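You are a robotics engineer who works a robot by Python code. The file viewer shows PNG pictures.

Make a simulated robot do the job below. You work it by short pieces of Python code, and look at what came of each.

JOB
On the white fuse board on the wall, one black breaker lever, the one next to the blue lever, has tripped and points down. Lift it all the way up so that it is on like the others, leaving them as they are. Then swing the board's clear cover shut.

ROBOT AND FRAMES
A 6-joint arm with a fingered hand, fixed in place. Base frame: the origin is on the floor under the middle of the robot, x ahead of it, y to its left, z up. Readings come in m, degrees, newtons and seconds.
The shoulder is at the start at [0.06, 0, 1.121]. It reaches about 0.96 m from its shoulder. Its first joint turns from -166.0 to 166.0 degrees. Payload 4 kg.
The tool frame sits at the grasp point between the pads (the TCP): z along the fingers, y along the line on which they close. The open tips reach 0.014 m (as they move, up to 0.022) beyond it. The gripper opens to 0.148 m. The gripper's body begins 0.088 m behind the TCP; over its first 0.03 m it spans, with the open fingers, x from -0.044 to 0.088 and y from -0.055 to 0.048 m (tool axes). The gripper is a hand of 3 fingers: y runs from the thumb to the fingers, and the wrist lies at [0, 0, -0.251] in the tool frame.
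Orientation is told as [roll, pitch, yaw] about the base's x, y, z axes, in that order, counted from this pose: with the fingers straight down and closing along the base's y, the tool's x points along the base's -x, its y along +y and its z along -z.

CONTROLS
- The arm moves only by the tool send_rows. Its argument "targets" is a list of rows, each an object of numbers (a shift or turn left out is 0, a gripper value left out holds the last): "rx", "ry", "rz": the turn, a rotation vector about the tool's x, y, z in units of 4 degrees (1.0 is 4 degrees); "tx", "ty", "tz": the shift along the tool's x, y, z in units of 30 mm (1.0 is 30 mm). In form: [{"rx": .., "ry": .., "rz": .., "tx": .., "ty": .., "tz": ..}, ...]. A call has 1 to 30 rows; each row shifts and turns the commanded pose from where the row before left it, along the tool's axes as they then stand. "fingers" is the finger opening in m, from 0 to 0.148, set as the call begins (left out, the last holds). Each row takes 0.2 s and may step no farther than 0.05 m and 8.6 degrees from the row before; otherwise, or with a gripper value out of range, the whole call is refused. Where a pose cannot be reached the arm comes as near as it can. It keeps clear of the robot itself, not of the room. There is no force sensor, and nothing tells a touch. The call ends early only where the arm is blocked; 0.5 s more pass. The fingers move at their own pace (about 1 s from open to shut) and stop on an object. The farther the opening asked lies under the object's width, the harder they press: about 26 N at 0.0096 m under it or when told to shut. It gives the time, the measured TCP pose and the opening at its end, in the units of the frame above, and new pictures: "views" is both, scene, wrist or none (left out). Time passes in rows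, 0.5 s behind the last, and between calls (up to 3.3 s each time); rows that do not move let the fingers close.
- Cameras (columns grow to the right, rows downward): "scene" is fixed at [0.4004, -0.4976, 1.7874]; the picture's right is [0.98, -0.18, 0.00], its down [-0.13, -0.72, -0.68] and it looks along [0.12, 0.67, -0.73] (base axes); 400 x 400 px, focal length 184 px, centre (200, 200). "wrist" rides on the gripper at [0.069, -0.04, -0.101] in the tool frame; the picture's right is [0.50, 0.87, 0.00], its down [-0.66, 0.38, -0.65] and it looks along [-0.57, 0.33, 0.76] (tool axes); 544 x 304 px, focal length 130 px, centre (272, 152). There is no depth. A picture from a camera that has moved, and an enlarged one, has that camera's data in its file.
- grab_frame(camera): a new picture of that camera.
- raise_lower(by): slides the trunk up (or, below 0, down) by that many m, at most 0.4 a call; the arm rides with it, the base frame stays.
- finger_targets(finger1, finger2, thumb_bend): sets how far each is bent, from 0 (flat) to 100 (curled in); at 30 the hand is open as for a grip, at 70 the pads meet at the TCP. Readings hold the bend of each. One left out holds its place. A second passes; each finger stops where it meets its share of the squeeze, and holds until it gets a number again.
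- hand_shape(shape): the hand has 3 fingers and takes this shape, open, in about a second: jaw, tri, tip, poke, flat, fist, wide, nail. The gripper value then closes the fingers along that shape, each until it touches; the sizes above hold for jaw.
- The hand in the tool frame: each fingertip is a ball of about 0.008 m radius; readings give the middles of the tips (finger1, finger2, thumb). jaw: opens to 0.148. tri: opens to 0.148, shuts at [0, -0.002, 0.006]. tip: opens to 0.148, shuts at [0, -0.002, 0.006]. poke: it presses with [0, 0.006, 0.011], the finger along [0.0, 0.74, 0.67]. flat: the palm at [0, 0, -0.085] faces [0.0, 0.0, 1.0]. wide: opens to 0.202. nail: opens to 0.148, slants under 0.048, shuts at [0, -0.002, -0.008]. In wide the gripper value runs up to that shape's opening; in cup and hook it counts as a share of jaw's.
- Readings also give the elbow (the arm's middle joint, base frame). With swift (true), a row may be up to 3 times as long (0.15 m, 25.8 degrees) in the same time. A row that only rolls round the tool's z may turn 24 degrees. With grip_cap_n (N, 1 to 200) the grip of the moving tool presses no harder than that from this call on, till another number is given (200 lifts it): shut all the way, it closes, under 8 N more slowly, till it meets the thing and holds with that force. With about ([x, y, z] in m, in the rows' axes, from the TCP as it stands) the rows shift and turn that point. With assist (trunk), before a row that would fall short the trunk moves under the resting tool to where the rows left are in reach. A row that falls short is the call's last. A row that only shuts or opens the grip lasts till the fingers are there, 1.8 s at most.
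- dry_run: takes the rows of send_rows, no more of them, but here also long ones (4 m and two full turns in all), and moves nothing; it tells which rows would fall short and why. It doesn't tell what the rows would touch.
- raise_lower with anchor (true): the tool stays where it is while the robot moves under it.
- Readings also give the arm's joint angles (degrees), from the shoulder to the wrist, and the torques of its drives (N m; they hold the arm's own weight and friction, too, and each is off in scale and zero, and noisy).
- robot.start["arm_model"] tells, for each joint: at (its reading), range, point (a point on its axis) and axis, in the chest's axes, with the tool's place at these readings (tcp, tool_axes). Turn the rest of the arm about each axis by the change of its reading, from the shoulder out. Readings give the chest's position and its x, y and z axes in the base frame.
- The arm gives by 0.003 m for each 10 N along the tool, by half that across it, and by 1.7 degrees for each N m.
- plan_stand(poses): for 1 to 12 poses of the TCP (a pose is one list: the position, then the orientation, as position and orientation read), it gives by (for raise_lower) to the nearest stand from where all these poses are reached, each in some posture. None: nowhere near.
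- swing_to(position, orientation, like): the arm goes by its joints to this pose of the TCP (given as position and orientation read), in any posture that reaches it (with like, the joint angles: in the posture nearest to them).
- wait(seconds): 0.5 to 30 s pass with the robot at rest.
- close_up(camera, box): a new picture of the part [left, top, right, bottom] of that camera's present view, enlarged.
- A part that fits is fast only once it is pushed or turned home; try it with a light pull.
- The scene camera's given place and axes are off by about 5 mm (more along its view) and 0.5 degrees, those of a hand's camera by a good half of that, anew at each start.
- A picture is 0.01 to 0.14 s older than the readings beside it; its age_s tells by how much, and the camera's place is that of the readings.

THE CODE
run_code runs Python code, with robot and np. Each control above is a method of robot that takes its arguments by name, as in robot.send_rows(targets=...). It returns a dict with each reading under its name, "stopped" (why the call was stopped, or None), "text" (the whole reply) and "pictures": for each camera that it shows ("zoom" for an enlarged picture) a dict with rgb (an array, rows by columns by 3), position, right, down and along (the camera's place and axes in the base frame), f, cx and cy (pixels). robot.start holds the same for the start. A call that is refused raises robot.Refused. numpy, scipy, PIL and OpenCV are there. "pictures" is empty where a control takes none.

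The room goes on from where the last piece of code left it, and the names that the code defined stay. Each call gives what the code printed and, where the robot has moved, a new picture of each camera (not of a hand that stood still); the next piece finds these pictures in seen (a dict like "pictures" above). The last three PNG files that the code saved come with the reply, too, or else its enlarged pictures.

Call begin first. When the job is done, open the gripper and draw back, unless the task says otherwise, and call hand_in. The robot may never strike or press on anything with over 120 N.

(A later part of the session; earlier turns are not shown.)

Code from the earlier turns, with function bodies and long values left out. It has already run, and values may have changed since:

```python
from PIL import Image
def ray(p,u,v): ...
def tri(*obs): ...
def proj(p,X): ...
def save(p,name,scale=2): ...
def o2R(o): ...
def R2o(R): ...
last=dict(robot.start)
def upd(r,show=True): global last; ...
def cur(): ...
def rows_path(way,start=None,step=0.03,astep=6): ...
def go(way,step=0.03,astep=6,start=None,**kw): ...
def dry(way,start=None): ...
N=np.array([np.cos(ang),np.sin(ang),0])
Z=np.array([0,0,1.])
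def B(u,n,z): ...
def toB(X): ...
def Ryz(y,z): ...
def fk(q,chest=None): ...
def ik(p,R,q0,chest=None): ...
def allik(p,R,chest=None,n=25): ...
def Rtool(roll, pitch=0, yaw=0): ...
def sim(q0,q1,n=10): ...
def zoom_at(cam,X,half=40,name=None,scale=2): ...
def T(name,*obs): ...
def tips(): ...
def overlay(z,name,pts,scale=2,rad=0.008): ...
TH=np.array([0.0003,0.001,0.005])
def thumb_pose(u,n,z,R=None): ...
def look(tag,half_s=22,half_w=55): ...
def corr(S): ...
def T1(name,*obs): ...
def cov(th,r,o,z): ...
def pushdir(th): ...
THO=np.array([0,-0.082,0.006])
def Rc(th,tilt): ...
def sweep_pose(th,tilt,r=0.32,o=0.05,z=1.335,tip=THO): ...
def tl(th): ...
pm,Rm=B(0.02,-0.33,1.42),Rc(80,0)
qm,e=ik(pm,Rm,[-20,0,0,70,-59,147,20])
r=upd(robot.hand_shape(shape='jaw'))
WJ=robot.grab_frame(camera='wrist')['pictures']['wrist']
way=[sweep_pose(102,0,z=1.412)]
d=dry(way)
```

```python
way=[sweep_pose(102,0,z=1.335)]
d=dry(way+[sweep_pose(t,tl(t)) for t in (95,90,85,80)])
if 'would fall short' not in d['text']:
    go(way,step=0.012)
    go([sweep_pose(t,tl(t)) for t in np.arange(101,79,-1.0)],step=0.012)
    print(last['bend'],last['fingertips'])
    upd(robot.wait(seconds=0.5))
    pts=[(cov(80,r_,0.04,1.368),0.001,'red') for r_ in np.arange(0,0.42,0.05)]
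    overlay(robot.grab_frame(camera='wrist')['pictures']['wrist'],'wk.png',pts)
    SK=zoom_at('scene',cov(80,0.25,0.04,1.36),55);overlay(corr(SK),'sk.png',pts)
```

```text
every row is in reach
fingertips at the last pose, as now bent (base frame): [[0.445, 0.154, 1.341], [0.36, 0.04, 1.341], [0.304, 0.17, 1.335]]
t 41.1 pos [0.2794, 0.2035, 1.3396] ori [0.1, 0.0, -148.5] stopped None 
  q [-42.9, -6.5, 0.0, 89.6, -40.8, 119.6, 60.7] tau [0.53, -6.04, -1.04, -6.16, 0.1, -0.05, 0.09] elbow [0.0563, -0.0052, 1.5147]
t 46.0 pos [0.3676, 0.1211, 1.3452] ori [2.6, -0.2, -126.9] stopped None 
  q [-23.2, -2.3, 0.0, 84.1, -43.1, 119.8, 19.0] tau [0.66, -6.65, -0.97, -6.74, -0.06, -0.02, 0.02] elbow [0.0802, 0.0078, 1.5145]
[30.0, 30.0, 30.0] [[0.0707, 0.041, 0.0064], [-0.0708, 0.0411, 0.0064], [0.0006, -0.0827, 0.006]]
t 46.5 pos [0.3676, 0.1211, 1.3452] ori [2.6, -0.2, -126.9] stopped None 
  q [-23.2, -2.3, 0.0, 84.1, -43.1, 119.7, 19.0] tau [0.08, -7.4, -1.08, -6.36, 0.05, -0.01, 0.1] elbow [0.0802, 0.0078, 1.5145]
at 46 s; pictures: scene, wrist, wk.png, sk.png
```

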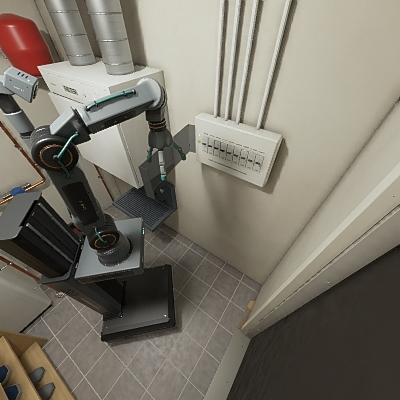

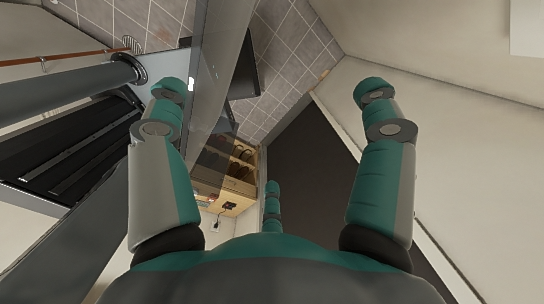

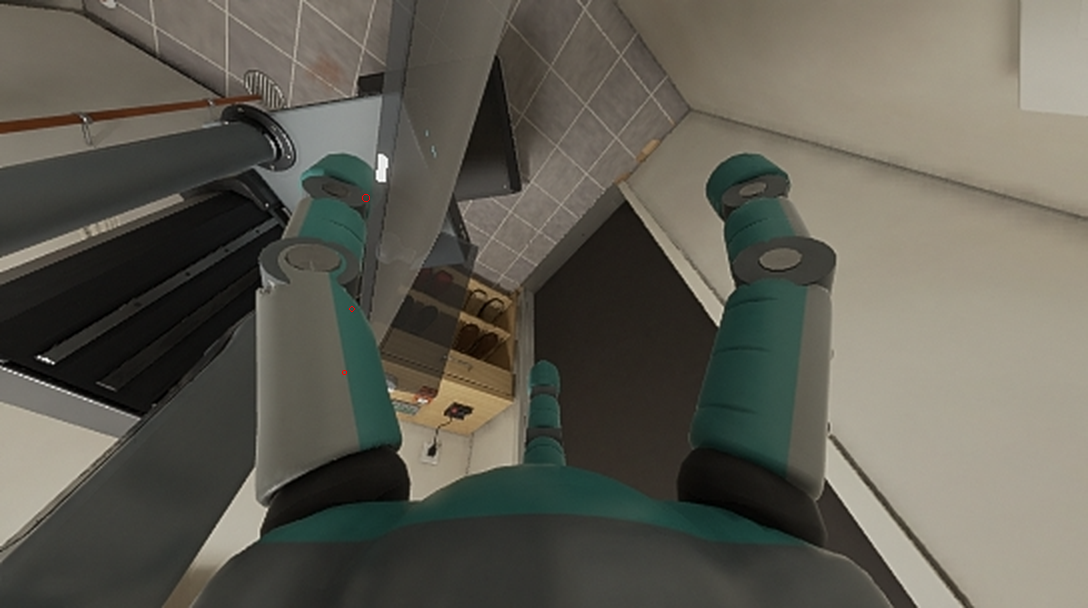

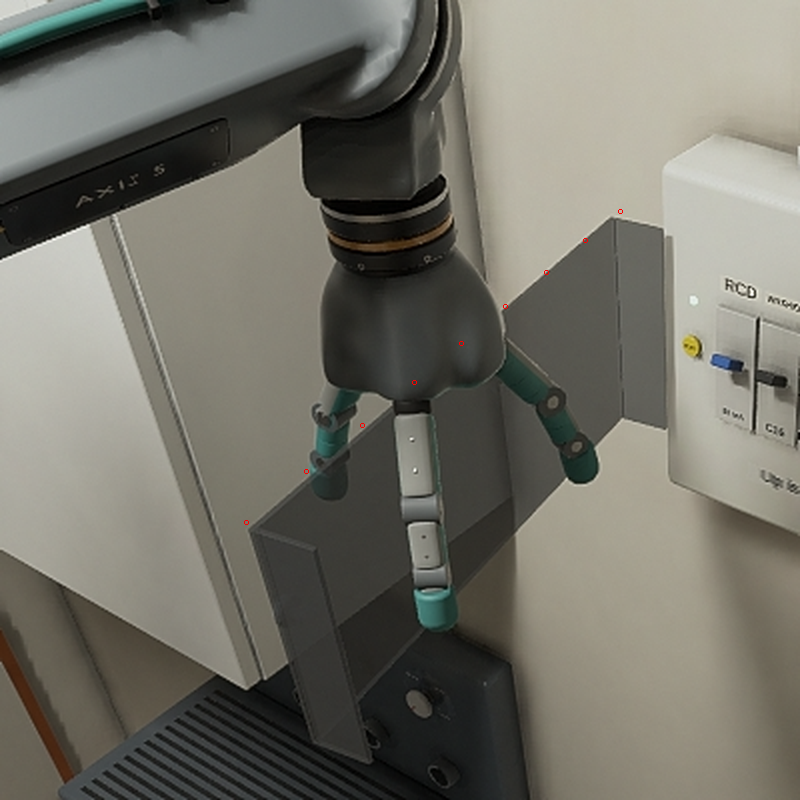

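```python
way=[sweep_pose(t,tl(t)) for t in np.arange(79,27,-1.0)]
d=dry(way[4::5]+way[-1:])
if 'would fall short' not in d['text']:
    go(way[:26],step=0.012);print(last['bend'],last['fingertips'])
    if not last['stopped']:
        go(way[26:],step=0.012);print(last['bend'],last['fingertips'])
    upd(robot.wait(seconds=0.5))
    pts=[(cov(28,r_,0.04,1.368),0.001,'red') for r_ in np.arange(0,0.42,0.05)]
    overlay(robot.grab_frame(camera='wrist')['pictures']['wrist'],'wk.png',pts)
    SK=zoom_at('scene',cov(28,0.25,0.04,1.36),60);overlay(corr(SK),'sk.png',pts)
```

```text
every row is in reach
fingertips at the last pose, as now bent (base frame): [[0.651, 0.172, 1.404], [0.689, 0.035, 1.404], [0.571, 0.076, 1.336]]
t 52.1 pos [0.5002, 0.0792, 1.3685] ori [18.2, 0.4, -100.6] stopped None 
  q [-14.1, 5.7, 0.0, 73.0, -38.9, 102.1, -7.4] tau [0.23, -9.36, -1.09, -6.79, -0.09, -0.28, 0.01] elbow [0.1322, 0.0175, 1.5078]
[30.0, 30.0, 30.0] [[0.0707, 0.041, 0.0064], [-0.0708, 0.0411, 0.0064], [0.0006, -0.0827, 0.006]]
t 57.7 pos [0.6358, 0.0919, 1.3848] ori [33.3, -0.1, -74.6] stopped None 
  q [-7.1, 17.0, 0.0, 60.0, -19.1, 83.0, -32.6] tau [-0.28, -13.33, -1.07, -6.47, 0.19, -0.4, 0.06] elbow [0.2083, 0.0174, 1.487]
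[30.0, 30.0, 30.0] [[0.0707, 0.041, 0.0064], [-0.0708, 0.0411, 0.0064], [0.0006, -0.0827, 0.006]]
t 58.2 pos [0.6358, 0.0921, 1.3845] ori [33.3, -0.1, -74.5] stopped None 
  q [-7.1, 16.9, 0.0, 60.1, -19.0, 82.9, -32.5] tau [0.16, -14.05, -1.12, -6.55, 0.11, -0.32, 0.09] elbow [0.2083, 0.0174, 1.487]
at 58 s; pictures: scene, wrist, wk.png, sk.png
```

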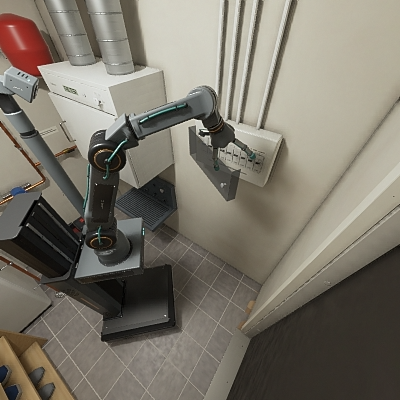

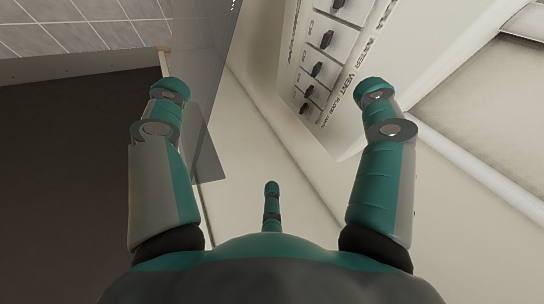

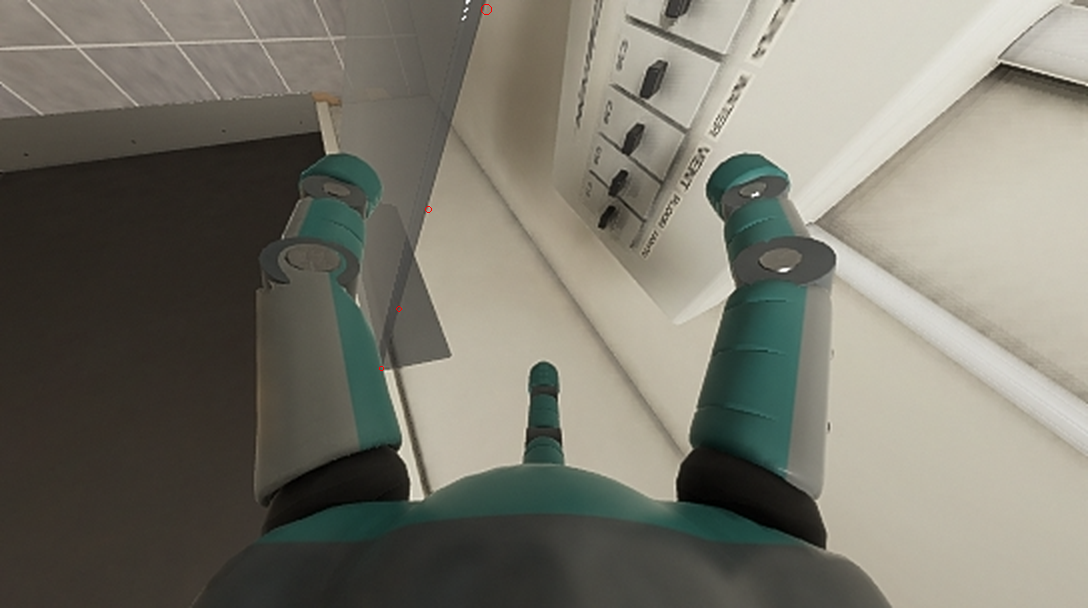

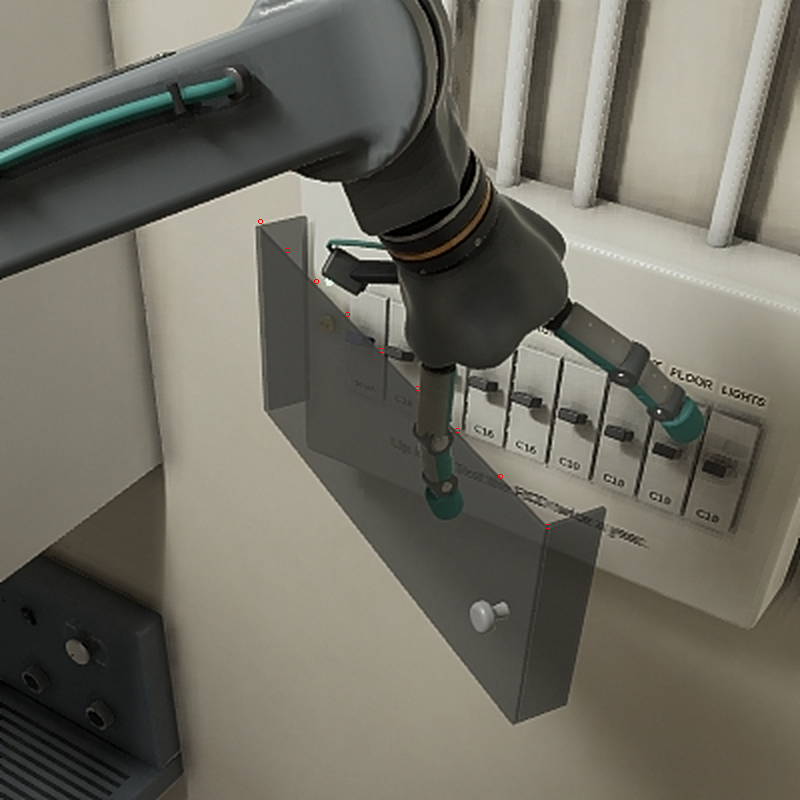

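```python
p,R=cur()
def pk(th,o,tilt=75,r=0.32,z=1.31): return sweep_pose(th,tilt,r=r,o=o,z=z,tip=TH)
w1=[(p-0.015*pushdir(28)+0.02*Z,R),(p-0.14*pushdir(28)+0.025*Z,R)]
w2=[pk(28,0.11,50,z=1.36),pk(28,0.09,65,z=1.33),pk(28,0.07,72)]
w3=[pk(t,0.05,72) for t in (28,21,14,7,0,-2)]
q=np.array(last['joint angles'])
for p_,R_ in w1+w2+w3:
    q,e=ik(p_,R_,q);pts=fk(q)[2];print(q.round(0),round(e,4),'tcp',toB(p_).round(3),'wr',toB(pts[5]).round(2),'el',toB(pts[3]).round(2))
d=dry(w1+w2+w3)
if 'would fall short' not in d['text']:
    go(w1,step=0.015)
    r=upd(robot.hand_shape(shape='poke'));print(r['fingertips'])
    go(w2,step=0.015,astep=2.5);upd(robot.wait(seconds=0.5))
    pts=[(cov(28,r_,0.04,1.368),0.001,'red') for r_ in np.arange(0,0.42,0.05)]
    overlay(robot.grab_frame(camera='wrist')['pictures']['wrist'],'wk.png',pts)
    SK=zoom_at('scene',cov(28,0.25,0.04,1.36),60);overlay(corr(SK),'sk.png',pts)
```

```text
[ -7.  16.   0.  57. -21.  88. -34.] 0.0 tcp [ 0.181 -0.141  1.404] wr [ 0.12 -0.26  1.61] el [-0.06 -0.49  1.49]
[ -3.  -4.   0.  81. -17.  83. -36.] 0.0 tcp [ 0.122 -0.251  1.41 ] wr [ 0.06 -0.37  1.62] el [-0.13 -0.6   1.51]
[ -1. -13.   0. 108.   6.  44. -34.] 0.0 tcp [ 0.125 -0.243  1.362] wr [ 0.03 -0.41  1.52] el [-0.17 -0.65  1.51]
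[ -1. -14.   0. 124.  64.  17. -79.] 0.0 tcp [ 0.134 -0.226  1.331] wr [ 0.03 -0.43  1.44] el [-0.18 -0.65  1.51]
[  -1.  -10.    0.  130.  125.   21. -142.] 0.0 tcp [ 0.144 -0.209  1.311] wr [ 0.03 -0.42  1.39] el [-0.16 -0.63  1.51]
[  -2.   -7.    0.  128.  128.   20. -144.] 0.0 tcp [ 0.153 -0.191  1.311] wr [ 0.04 -0.4   1.39] el [-0.15 -0.62  1.51]
[   2.   -0.    0.  121.  106.   29. -131.] 0.0 tcp [ 0.175 -0.158  1.311] wr [ 0.09 -0.38  1.39] el [-0.11 -0.58  1.51]
[   4.    7.    0.  112.   92.   38. -125.] 0.0 tcp [ 0.193 -0.123  1.311] wr [ 0.14 -0.35  1.39] el [-0.08 -0.55  1.51]
[   5.   14.    0.  102.   82.   45. -121.] 0.0 tcp [ 0.207 -0.086  1.311] wr [ 0.18 -0.32  1.39] el [-0.04 -0.52  1.49]
[   4.   22.    0.   91.   73.   52. -118.] 0.0 tcp [ 0.216 -0.047  1.311] wr [ 0.22 -0.29  1.39] el [-0.01 -0.49  1.47]
[   4.   24.    0.   87.   70.   55. -117.] 0.0 tcp [ 0.218 -0.036  1.311] wr [ 0.23 -0.27  1.39] el [ 0.   -0.48  1.46]
every row is in reach
fingertips at the last pose, as now bent (base frame): [[0.684, 0.197, 1.347], [0.786, 0.098, 1.347], [0.708, 0.12, 1.23]]
t 60.8 pos [0.4998, 0.0564, 1.4102] ori [33.5, -0.1, -74.4] stopped None 
  q [-3.5, -3.9, 0.0, 81.6, -16.7, 82.3, -36.1] tau [-0.34, -7.04, -1.09, -6.49, 0.04, -0.25, 0.06] elbow [0.0707, -0.0006, 1.5126]
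t 62.4 pos [0.4998, 0.0566, 1.4102] ori [33.4, 0.0, -74.5] stopped None 
  q [-3.6, -3.8, 0.0, 81.5, -16.8, 82.5, -36.2] tau [0.14, -6.7, -1.07, -6.75, 0.12, -0.29, 0.07] elbow [0.0707, -0.0006, 1.5126]
[[0.0133, 0.0073, -0.0308], [-0.0158, 0.0084, -0.031], [0.0, 0.0017, 0.0066]]
t 66.2 pos [0.5472, 0.0662, 1.3091] ori [71.6, -0.2, -74.6] stopped None 
  q [-0.7, -9.9, 0.0, 130.6, 124.1, 20.9, -141.0] tau [-0.08, -4.78, -1.19, -6.87, 0.28, 0.66, 0.05] elbow [0.031, -0.0003, 1.5148]
t 66.7 pos [0.5472, 0.0663, 1.3093] ori [71.6, -0.2, -74.6] stopped None 
  q [-0.7, -9.9, 0.0, 130.6, 124.1, 20.9, -141.0] tau [0.11, -5.13, -1.13, -7.29, 0.18, 0.61, 0.1] elbow [0.031, -0.0003, 1.5148]
at 67 s; pictures: scene, wrist, wk.png, sk.png
```

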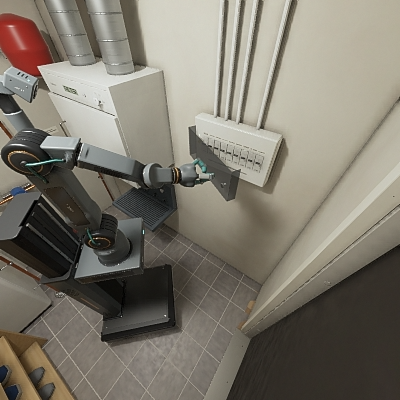

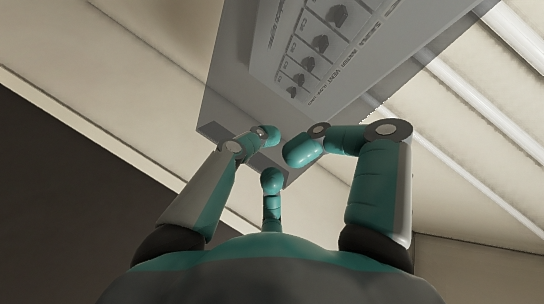

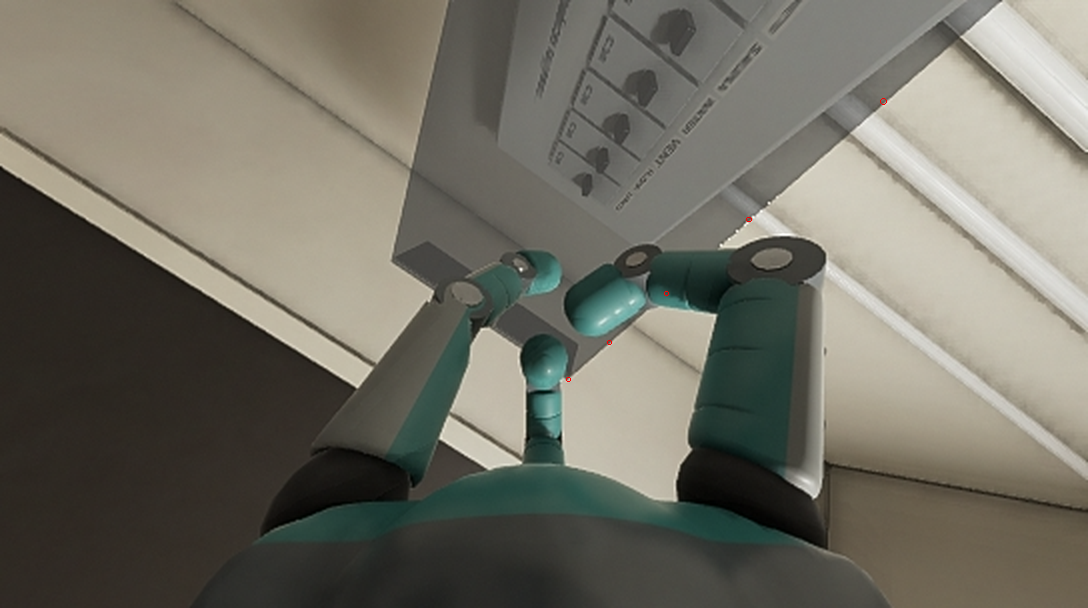

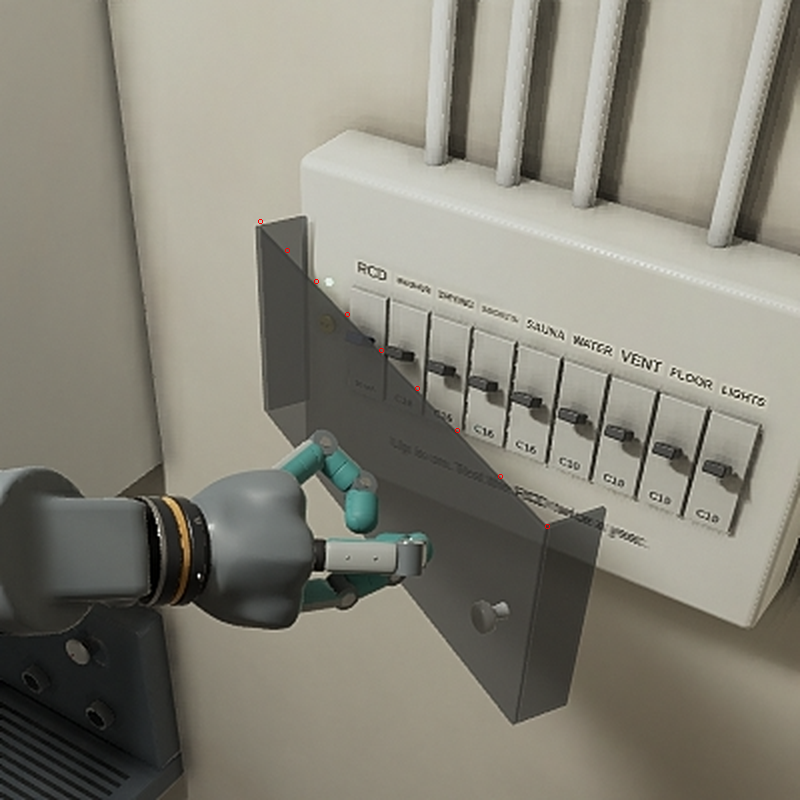

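```python
way=[pk(28,0.05,72)]+[pk(t,0.05,72) for t in np.arange(27,2.9,-1.0)]
go(way,step=0.008);upd(robot.wait(seconds=0.5));print(toB(tips()[2]),last['bend'],last['fingertips'])
SL=zoom_at('scene',B(0.25,-0.02,1.29),33,'sl.png')
ZL=zoom_at('wrist',B(0.29,0.0,1.27),90,'zl.png')
```

```text
t 72.9 pos [0.6993, 0.1187, 1.3103] ori [72.3, -0.3, -49.5] stopped None 
  q [4.4, 18.2, 0.0, 96.5, 77.5, 49.0, -120.4] tau [0.57, -14.79, -1.07, -7.1, 0.52, 0.51, 0.08] elbow [0.2162, -0.0114, 1.4837]
t 73.5 pos [0.6992, 0.1184, 1.3106] ori [72.3, -0.4, -49.5] stopped None 
  q [4.5, 18.1, 0.0, 96.5, 77.5, 49.0, -120.5] tau [0.09, -14.6, -1.08, -6.98, 0.64, 0.42, 0.05] elbow [0.2191, -0.0125, 1.4813]
[ 0.2126 -0.0581  1.3084] [78.0, 78.0, 90.0] [[0.0169, 0.0085, -0.0321], [-0.0154, 0.0091, -0.0325], [-0.0001, -0.0004, 0.006]]
at 74 s; pictures: scene, wrist, sl.png, zl.png
```

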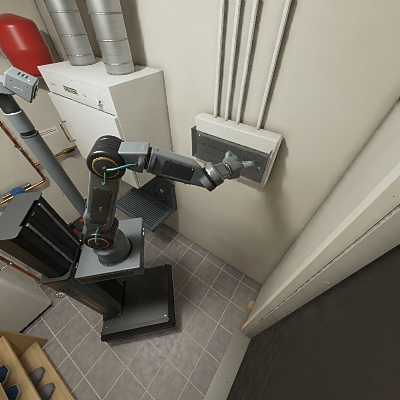

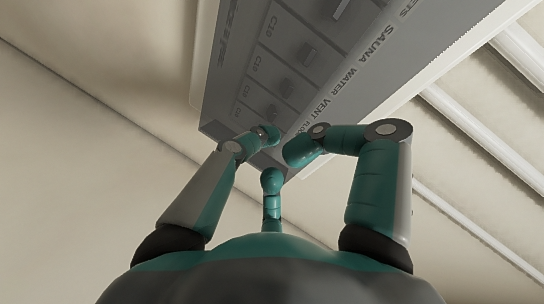

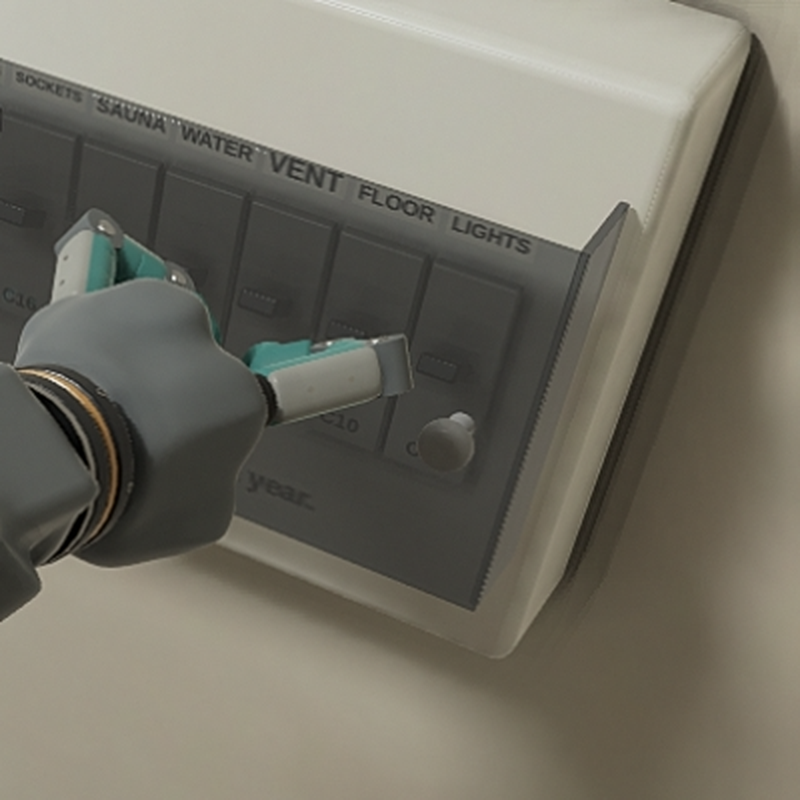

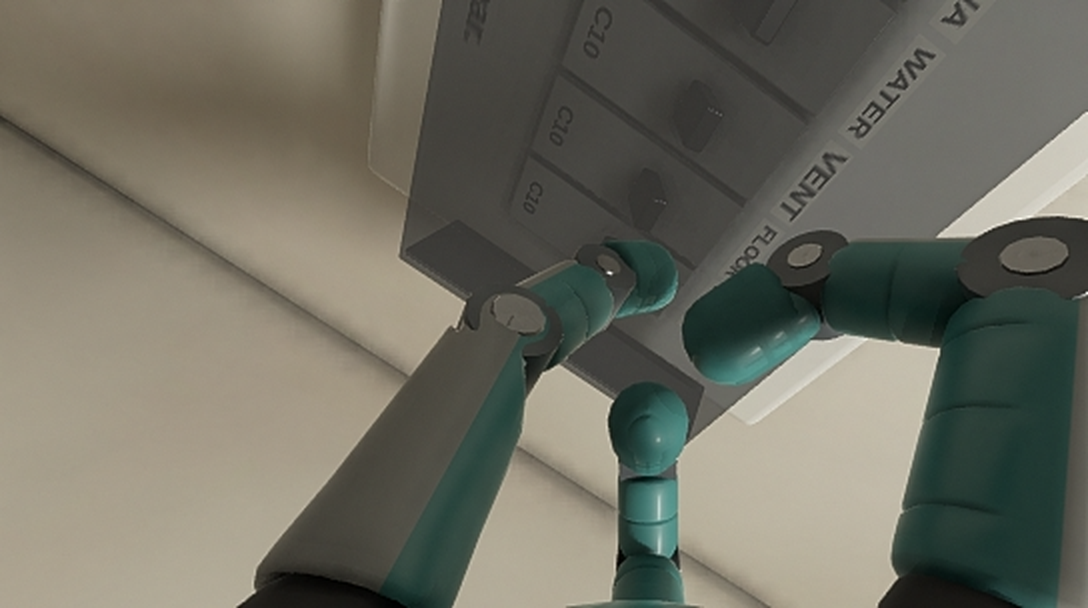

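```python
def edge():
    z=robot.close_up(camera='scene',box=[255,135,290,170])['pictures']['zoom']
    return z
def shift(d,n=1,R=None):
    p,Rr=cur();t=Rr.T@np.array(d)/0.03/n
    return upd(robot.send_rows(targets=[dict(tx=float(t[0]),ty=float(t[1]),tz=float(t[2]))]*n+[{}]),show=False)
ims=[edge()]
for i in range(5):
    r=shift(0.004*N,2)
    print(i,toB(r['position']),toB(tips()[2]),r['orientation'],r['fingertips'][2],r['joint torques'],r['stopped'])
    ims.append(edge())
    if r['stopped'] or r['fingertips'][2][2]<0.003 or r['joint torques'][1]>-12.0: break
im=np.vstack([np.hstack([ims[min(j,len(ims)-1)]['rgb'] for j in range(k,k+3)]) for k in (0,3)])
Image.fromarray(im.astype('uint8')).save('steps.png')
```

```text
0 [ 0.2118 -0.0599  1.3113] [ 0.2122 -0.0543  1.3091] [72.3, -0.4, -49.5] [-0.0001, -0.0004, 0.006] [-0.06, -14.02, -1.12, -7.23, 0.68, 0.42, 0.04] None
1 [ 0.2115 -0.0572  1.3101] [ 0.2119 -0.0516  1.3079] [72.3, -0.4, -49.5] [-0.0001, -0.0004, 0.006] [-0.15, -14.29, -0.98, -7.39, 0.66, 0.35, 0.1] None
2 [ 0.2116 -0.0529  1.311 ] [ 0.212  -0.0474  1.3088] [72.3, -0.3, -49.5] [-0.0001, -0.0004, 0.006] [-0.23, -14.28, -1.06, -7.34, 0.57, 0.34, 0.09] None
3 [ 0.2109 -0.048   1.3107] [ 0.2113 -0.0424  1.3085] [72.3, -0.3, -49.5] [-0.0001, -0.0004, 0.006] [-0.05, -14.54, -0.98, -7.38, 0.54, 0.32, 0.1] None
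4 [ 0.2119 -0.043   1.3109] [ 0.2123 -0.0374  1.3087] [72.3, -0.4, -49.5] [-0.0001, -0.0004, 0.006] [-0.32, -14.63, -1.17, -7.32, 0.67, 0.33, 0.05] None
at 78 s; pictures: scene, wrist, steps.png
```

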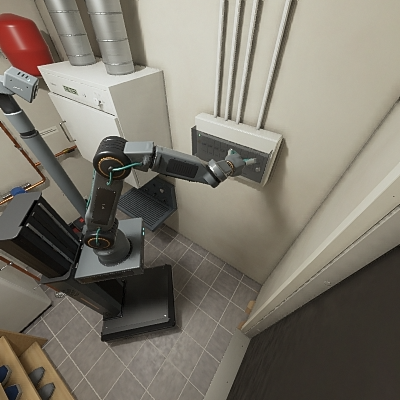

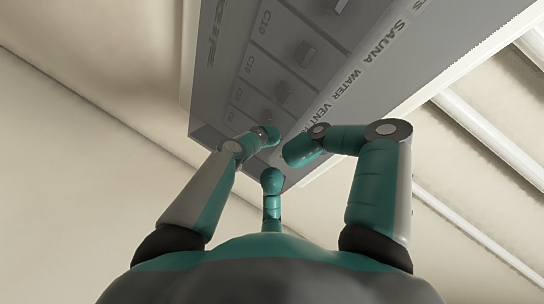

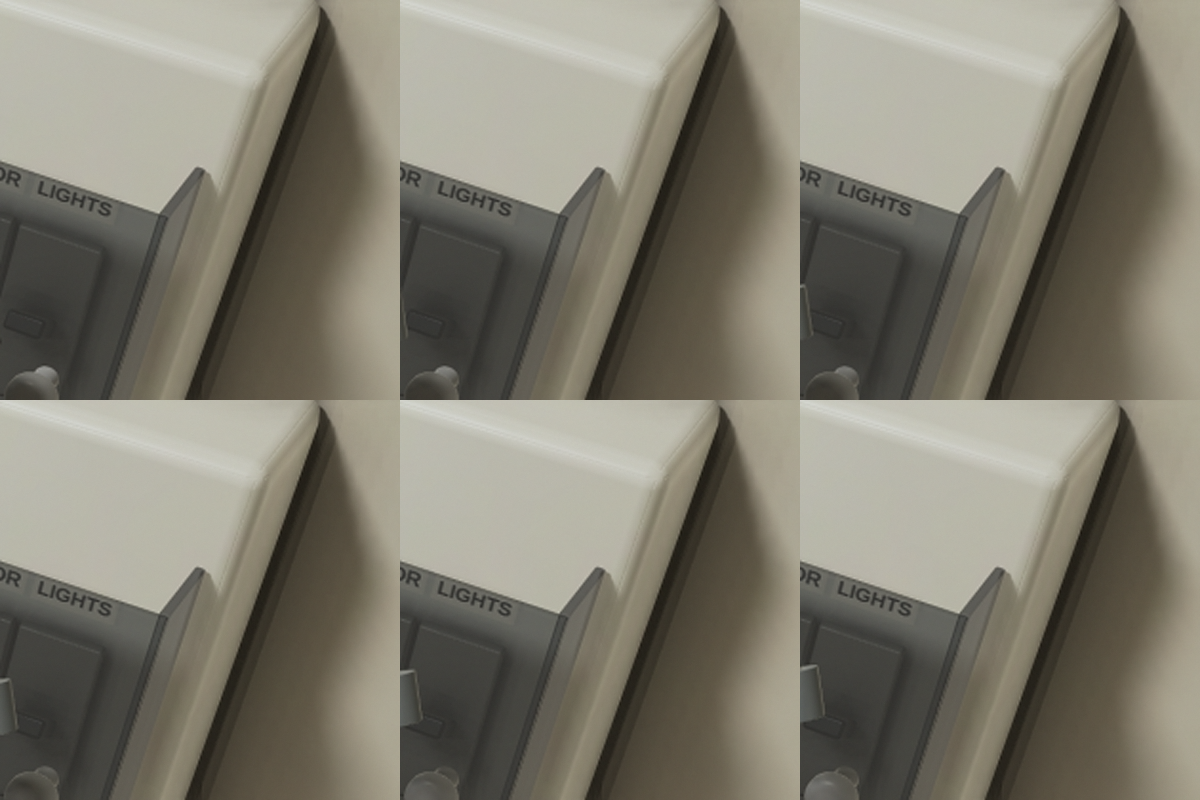

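```python
ims=[edge()]
for i in range(5):
    r=shift(0.002*N,1)
    print(i,toB(r['position']),toB(tips()[2]),r['orientation'],r['fingertips'][2],r['joint torques'],r['stopped'])
    ims.append(edge())
    if r['stopped'] or r['fingertips'][2][2]<0.0045 or r['joint torques'][1]>-13.0: break
im=np.vstack([np.hstack([ims[min(j,len(ims)-1)]['rgb'] for j in range(k,k+3)]) for k in (0,3)])
Image.fromarray(im.astype('uint8')).save('steps.png')
ZM=zoom_at('wrist',B(0.29,0.0,1.27),70,'zm.png')
```

```text
0 [ 0.2108 -0.0418  1.3106] [ 0.2112 -0.0362  1.3084] [72.3, -0.4, -49.5] [-0.0001, -0.0004, 0.006] [-0.27, -14.65, -1.14, -7.39, 0.67, 0.32, 0.08] None
1 [ 0.211  -0.0411  1.3106] [ 0.2114 -0.0356  1.3084] [72.3, -0.4, -49.5] [-0.0001, -0.0004, 0.006] [-0.79, -14.52, -1.06, -7.9, 0.78, 0.52, 0.06] None
2 [ 0.211  -0.0411  1.3105] [ 0.2114 -0.0356  1.3083] [72.3, -0.4, -49.5] [-0.0001, -0.0004, 0.006] [-1.94, -14.91, -0.99, -7.74, 0.88, 0.59, 0.11] None
3 [ 0.2111 -0.0411  1.3109] [ 0.2115 -0.0355  1.3087] [72.1, -0.3, -49.7] [-0.0001, -0.0004, 0.006] [-3.14, -13.92, -0.96, -9.57, 1.36, 0.73, 0.12] None
4 [ 0.2111 -0.0411  1.3106] [ 0.2115 -0.0355  1.3084] [72.1, -0.4, -49.5] [-0.0001, -0.0004, 0.006] [-3.48, -13.31, -1.12, -10.01, 1.5, 0.67, 0.13] None
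at 81 s; pictures: scene, wrist, steps.png, zm.png
```

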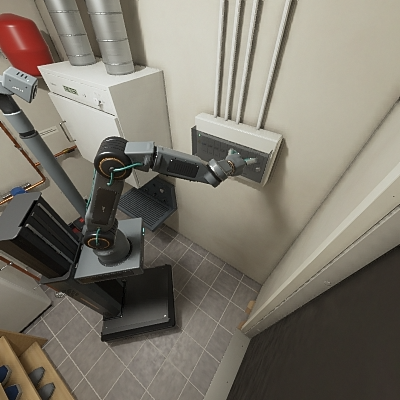

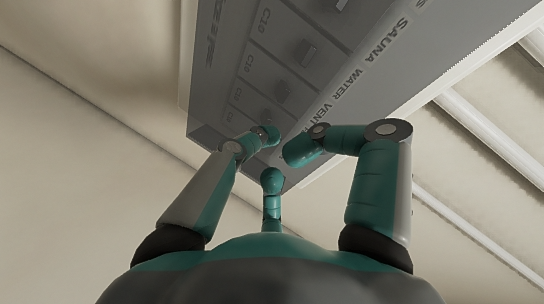

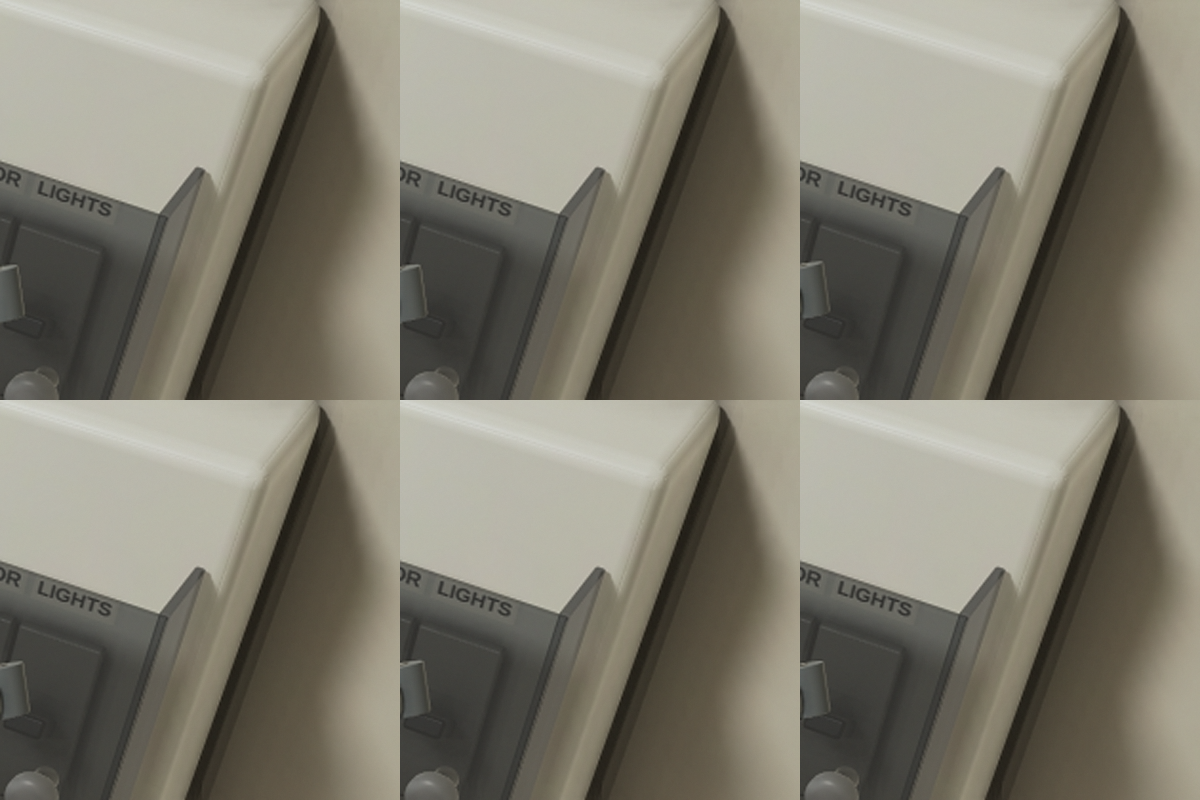

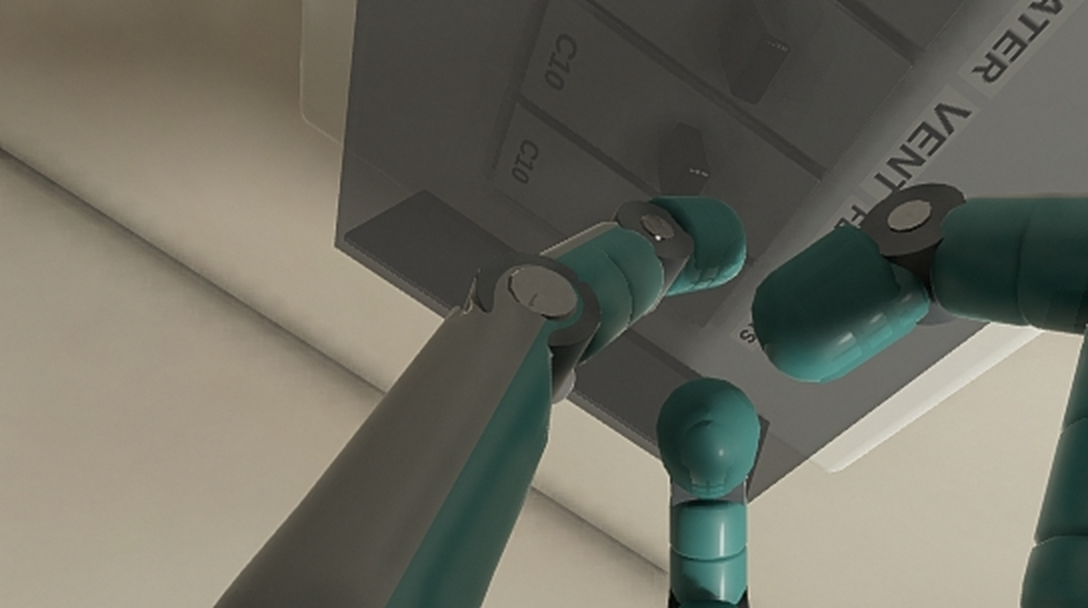

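```python
shift(-0.05*N,5)
p,R=cur()
way=[(B(0.24,-0.19,1.33),R)]
d=dry(way)
if 'would fall short' not in d['text']: go(way,step=0.02)
r=upd(robot.hand_shape(shape='jaw'));upd(robot.wait(seconds=3));print(r['width'],toB(r['position']))
SN=zoom_at('scene',B(0.1,-0.01,1.29),48,'sn.png')
SO=zoom_at('scene',B(0.0,-0.01,1.29),22,'so.png')
e2=edge();Image.fromarray(np.hstack([ims[-1]['rgb'],e2['rgb']]).astype('uint8')).save('edge.png')
```

```text
every row is in reach
fingertips at the last pose, as now bent (base frame): [[0.596, 0.006, 1.348], [0.617, -0.019, 1.348], [0.632, 0.015, 1.328]]
t 83.8 pos [0.6266, 0.0097, 1.3295] ori [72.2, -0.3, -49.5] stopped None 
  q [20.6, 10.9, 0.0, 103.4, 65.8, 66.6, -126.3] tau [0.58, -12.07, -1.03, -7.03, 0.67, 0.55, 0.02] elbow [0.1616, -0.0369, 1.5004]
t 84.7 pos [0.6266, 0.0096, 1.3295] ori [72.2, -0.3, -49.5] stopped None 
  q [20.6, 10.9, 0.0, 103.3, 65.8, 66.6, -126.2] tau [0.2, -12.13, -1.02, -6.96, 0.73, 0.47, 0.09] elbow [0.1616, -0.0369, 1.5004]
t 87.7 pos [0.6266, 0.0096, 1.3295] ori [72.2, -0.3, -49.5] stopped None 
  q [20.6, 10.9, 0.0, 103.3, 65.8, 66.6, -126.2] tau [0.18, -11.79, -1.02, -6.84, 0.73, 0.5, 0.04] elbow [0.1616, -0.0369, 1.5004]
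0.1464 [ 0.2413 -0.1912  1.3295]
at 88 s; pictures: scene, wrist, sn.png, so.png, edge.png
```

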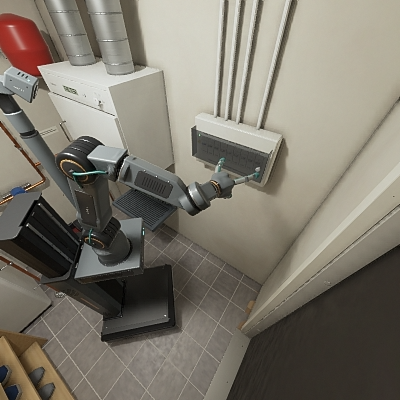

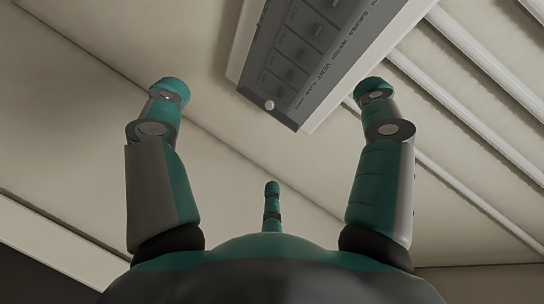

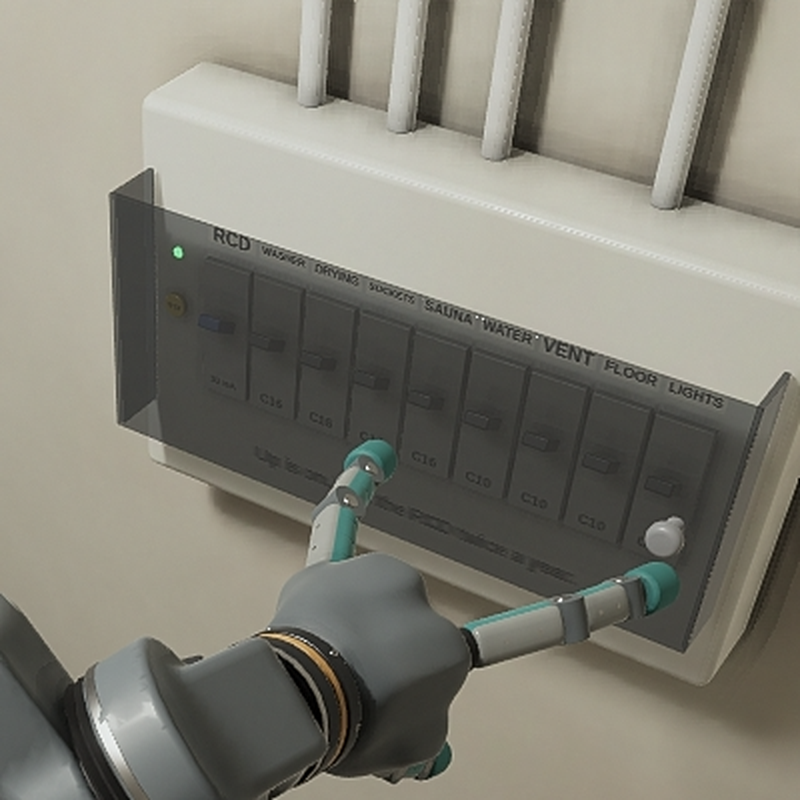

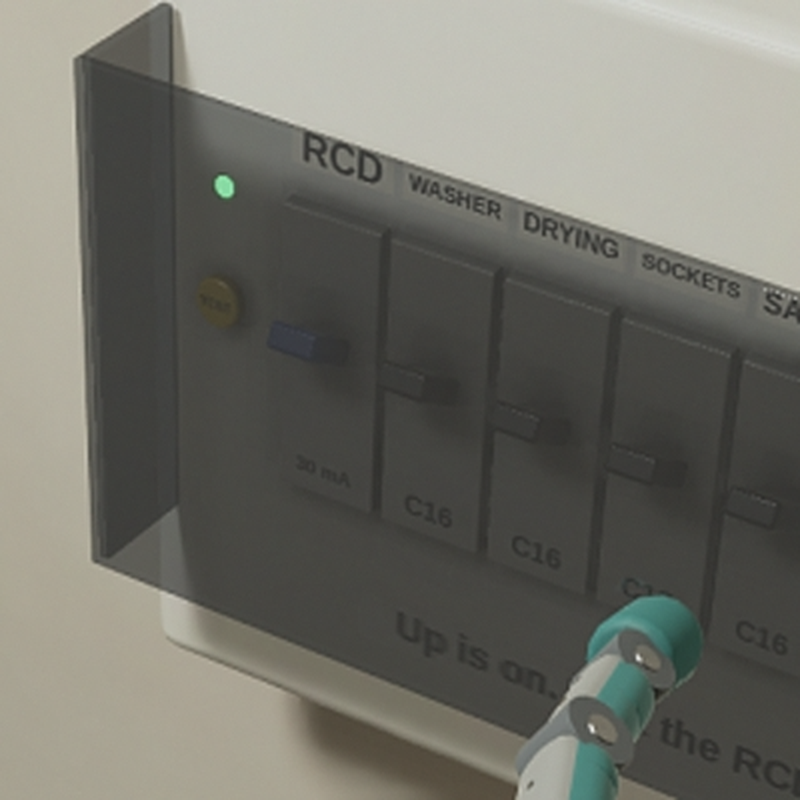

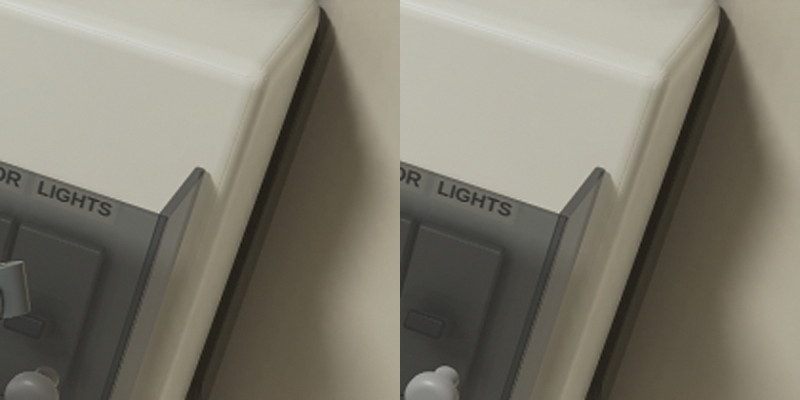

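Request:
hand_in()

```text
Handed in.
```

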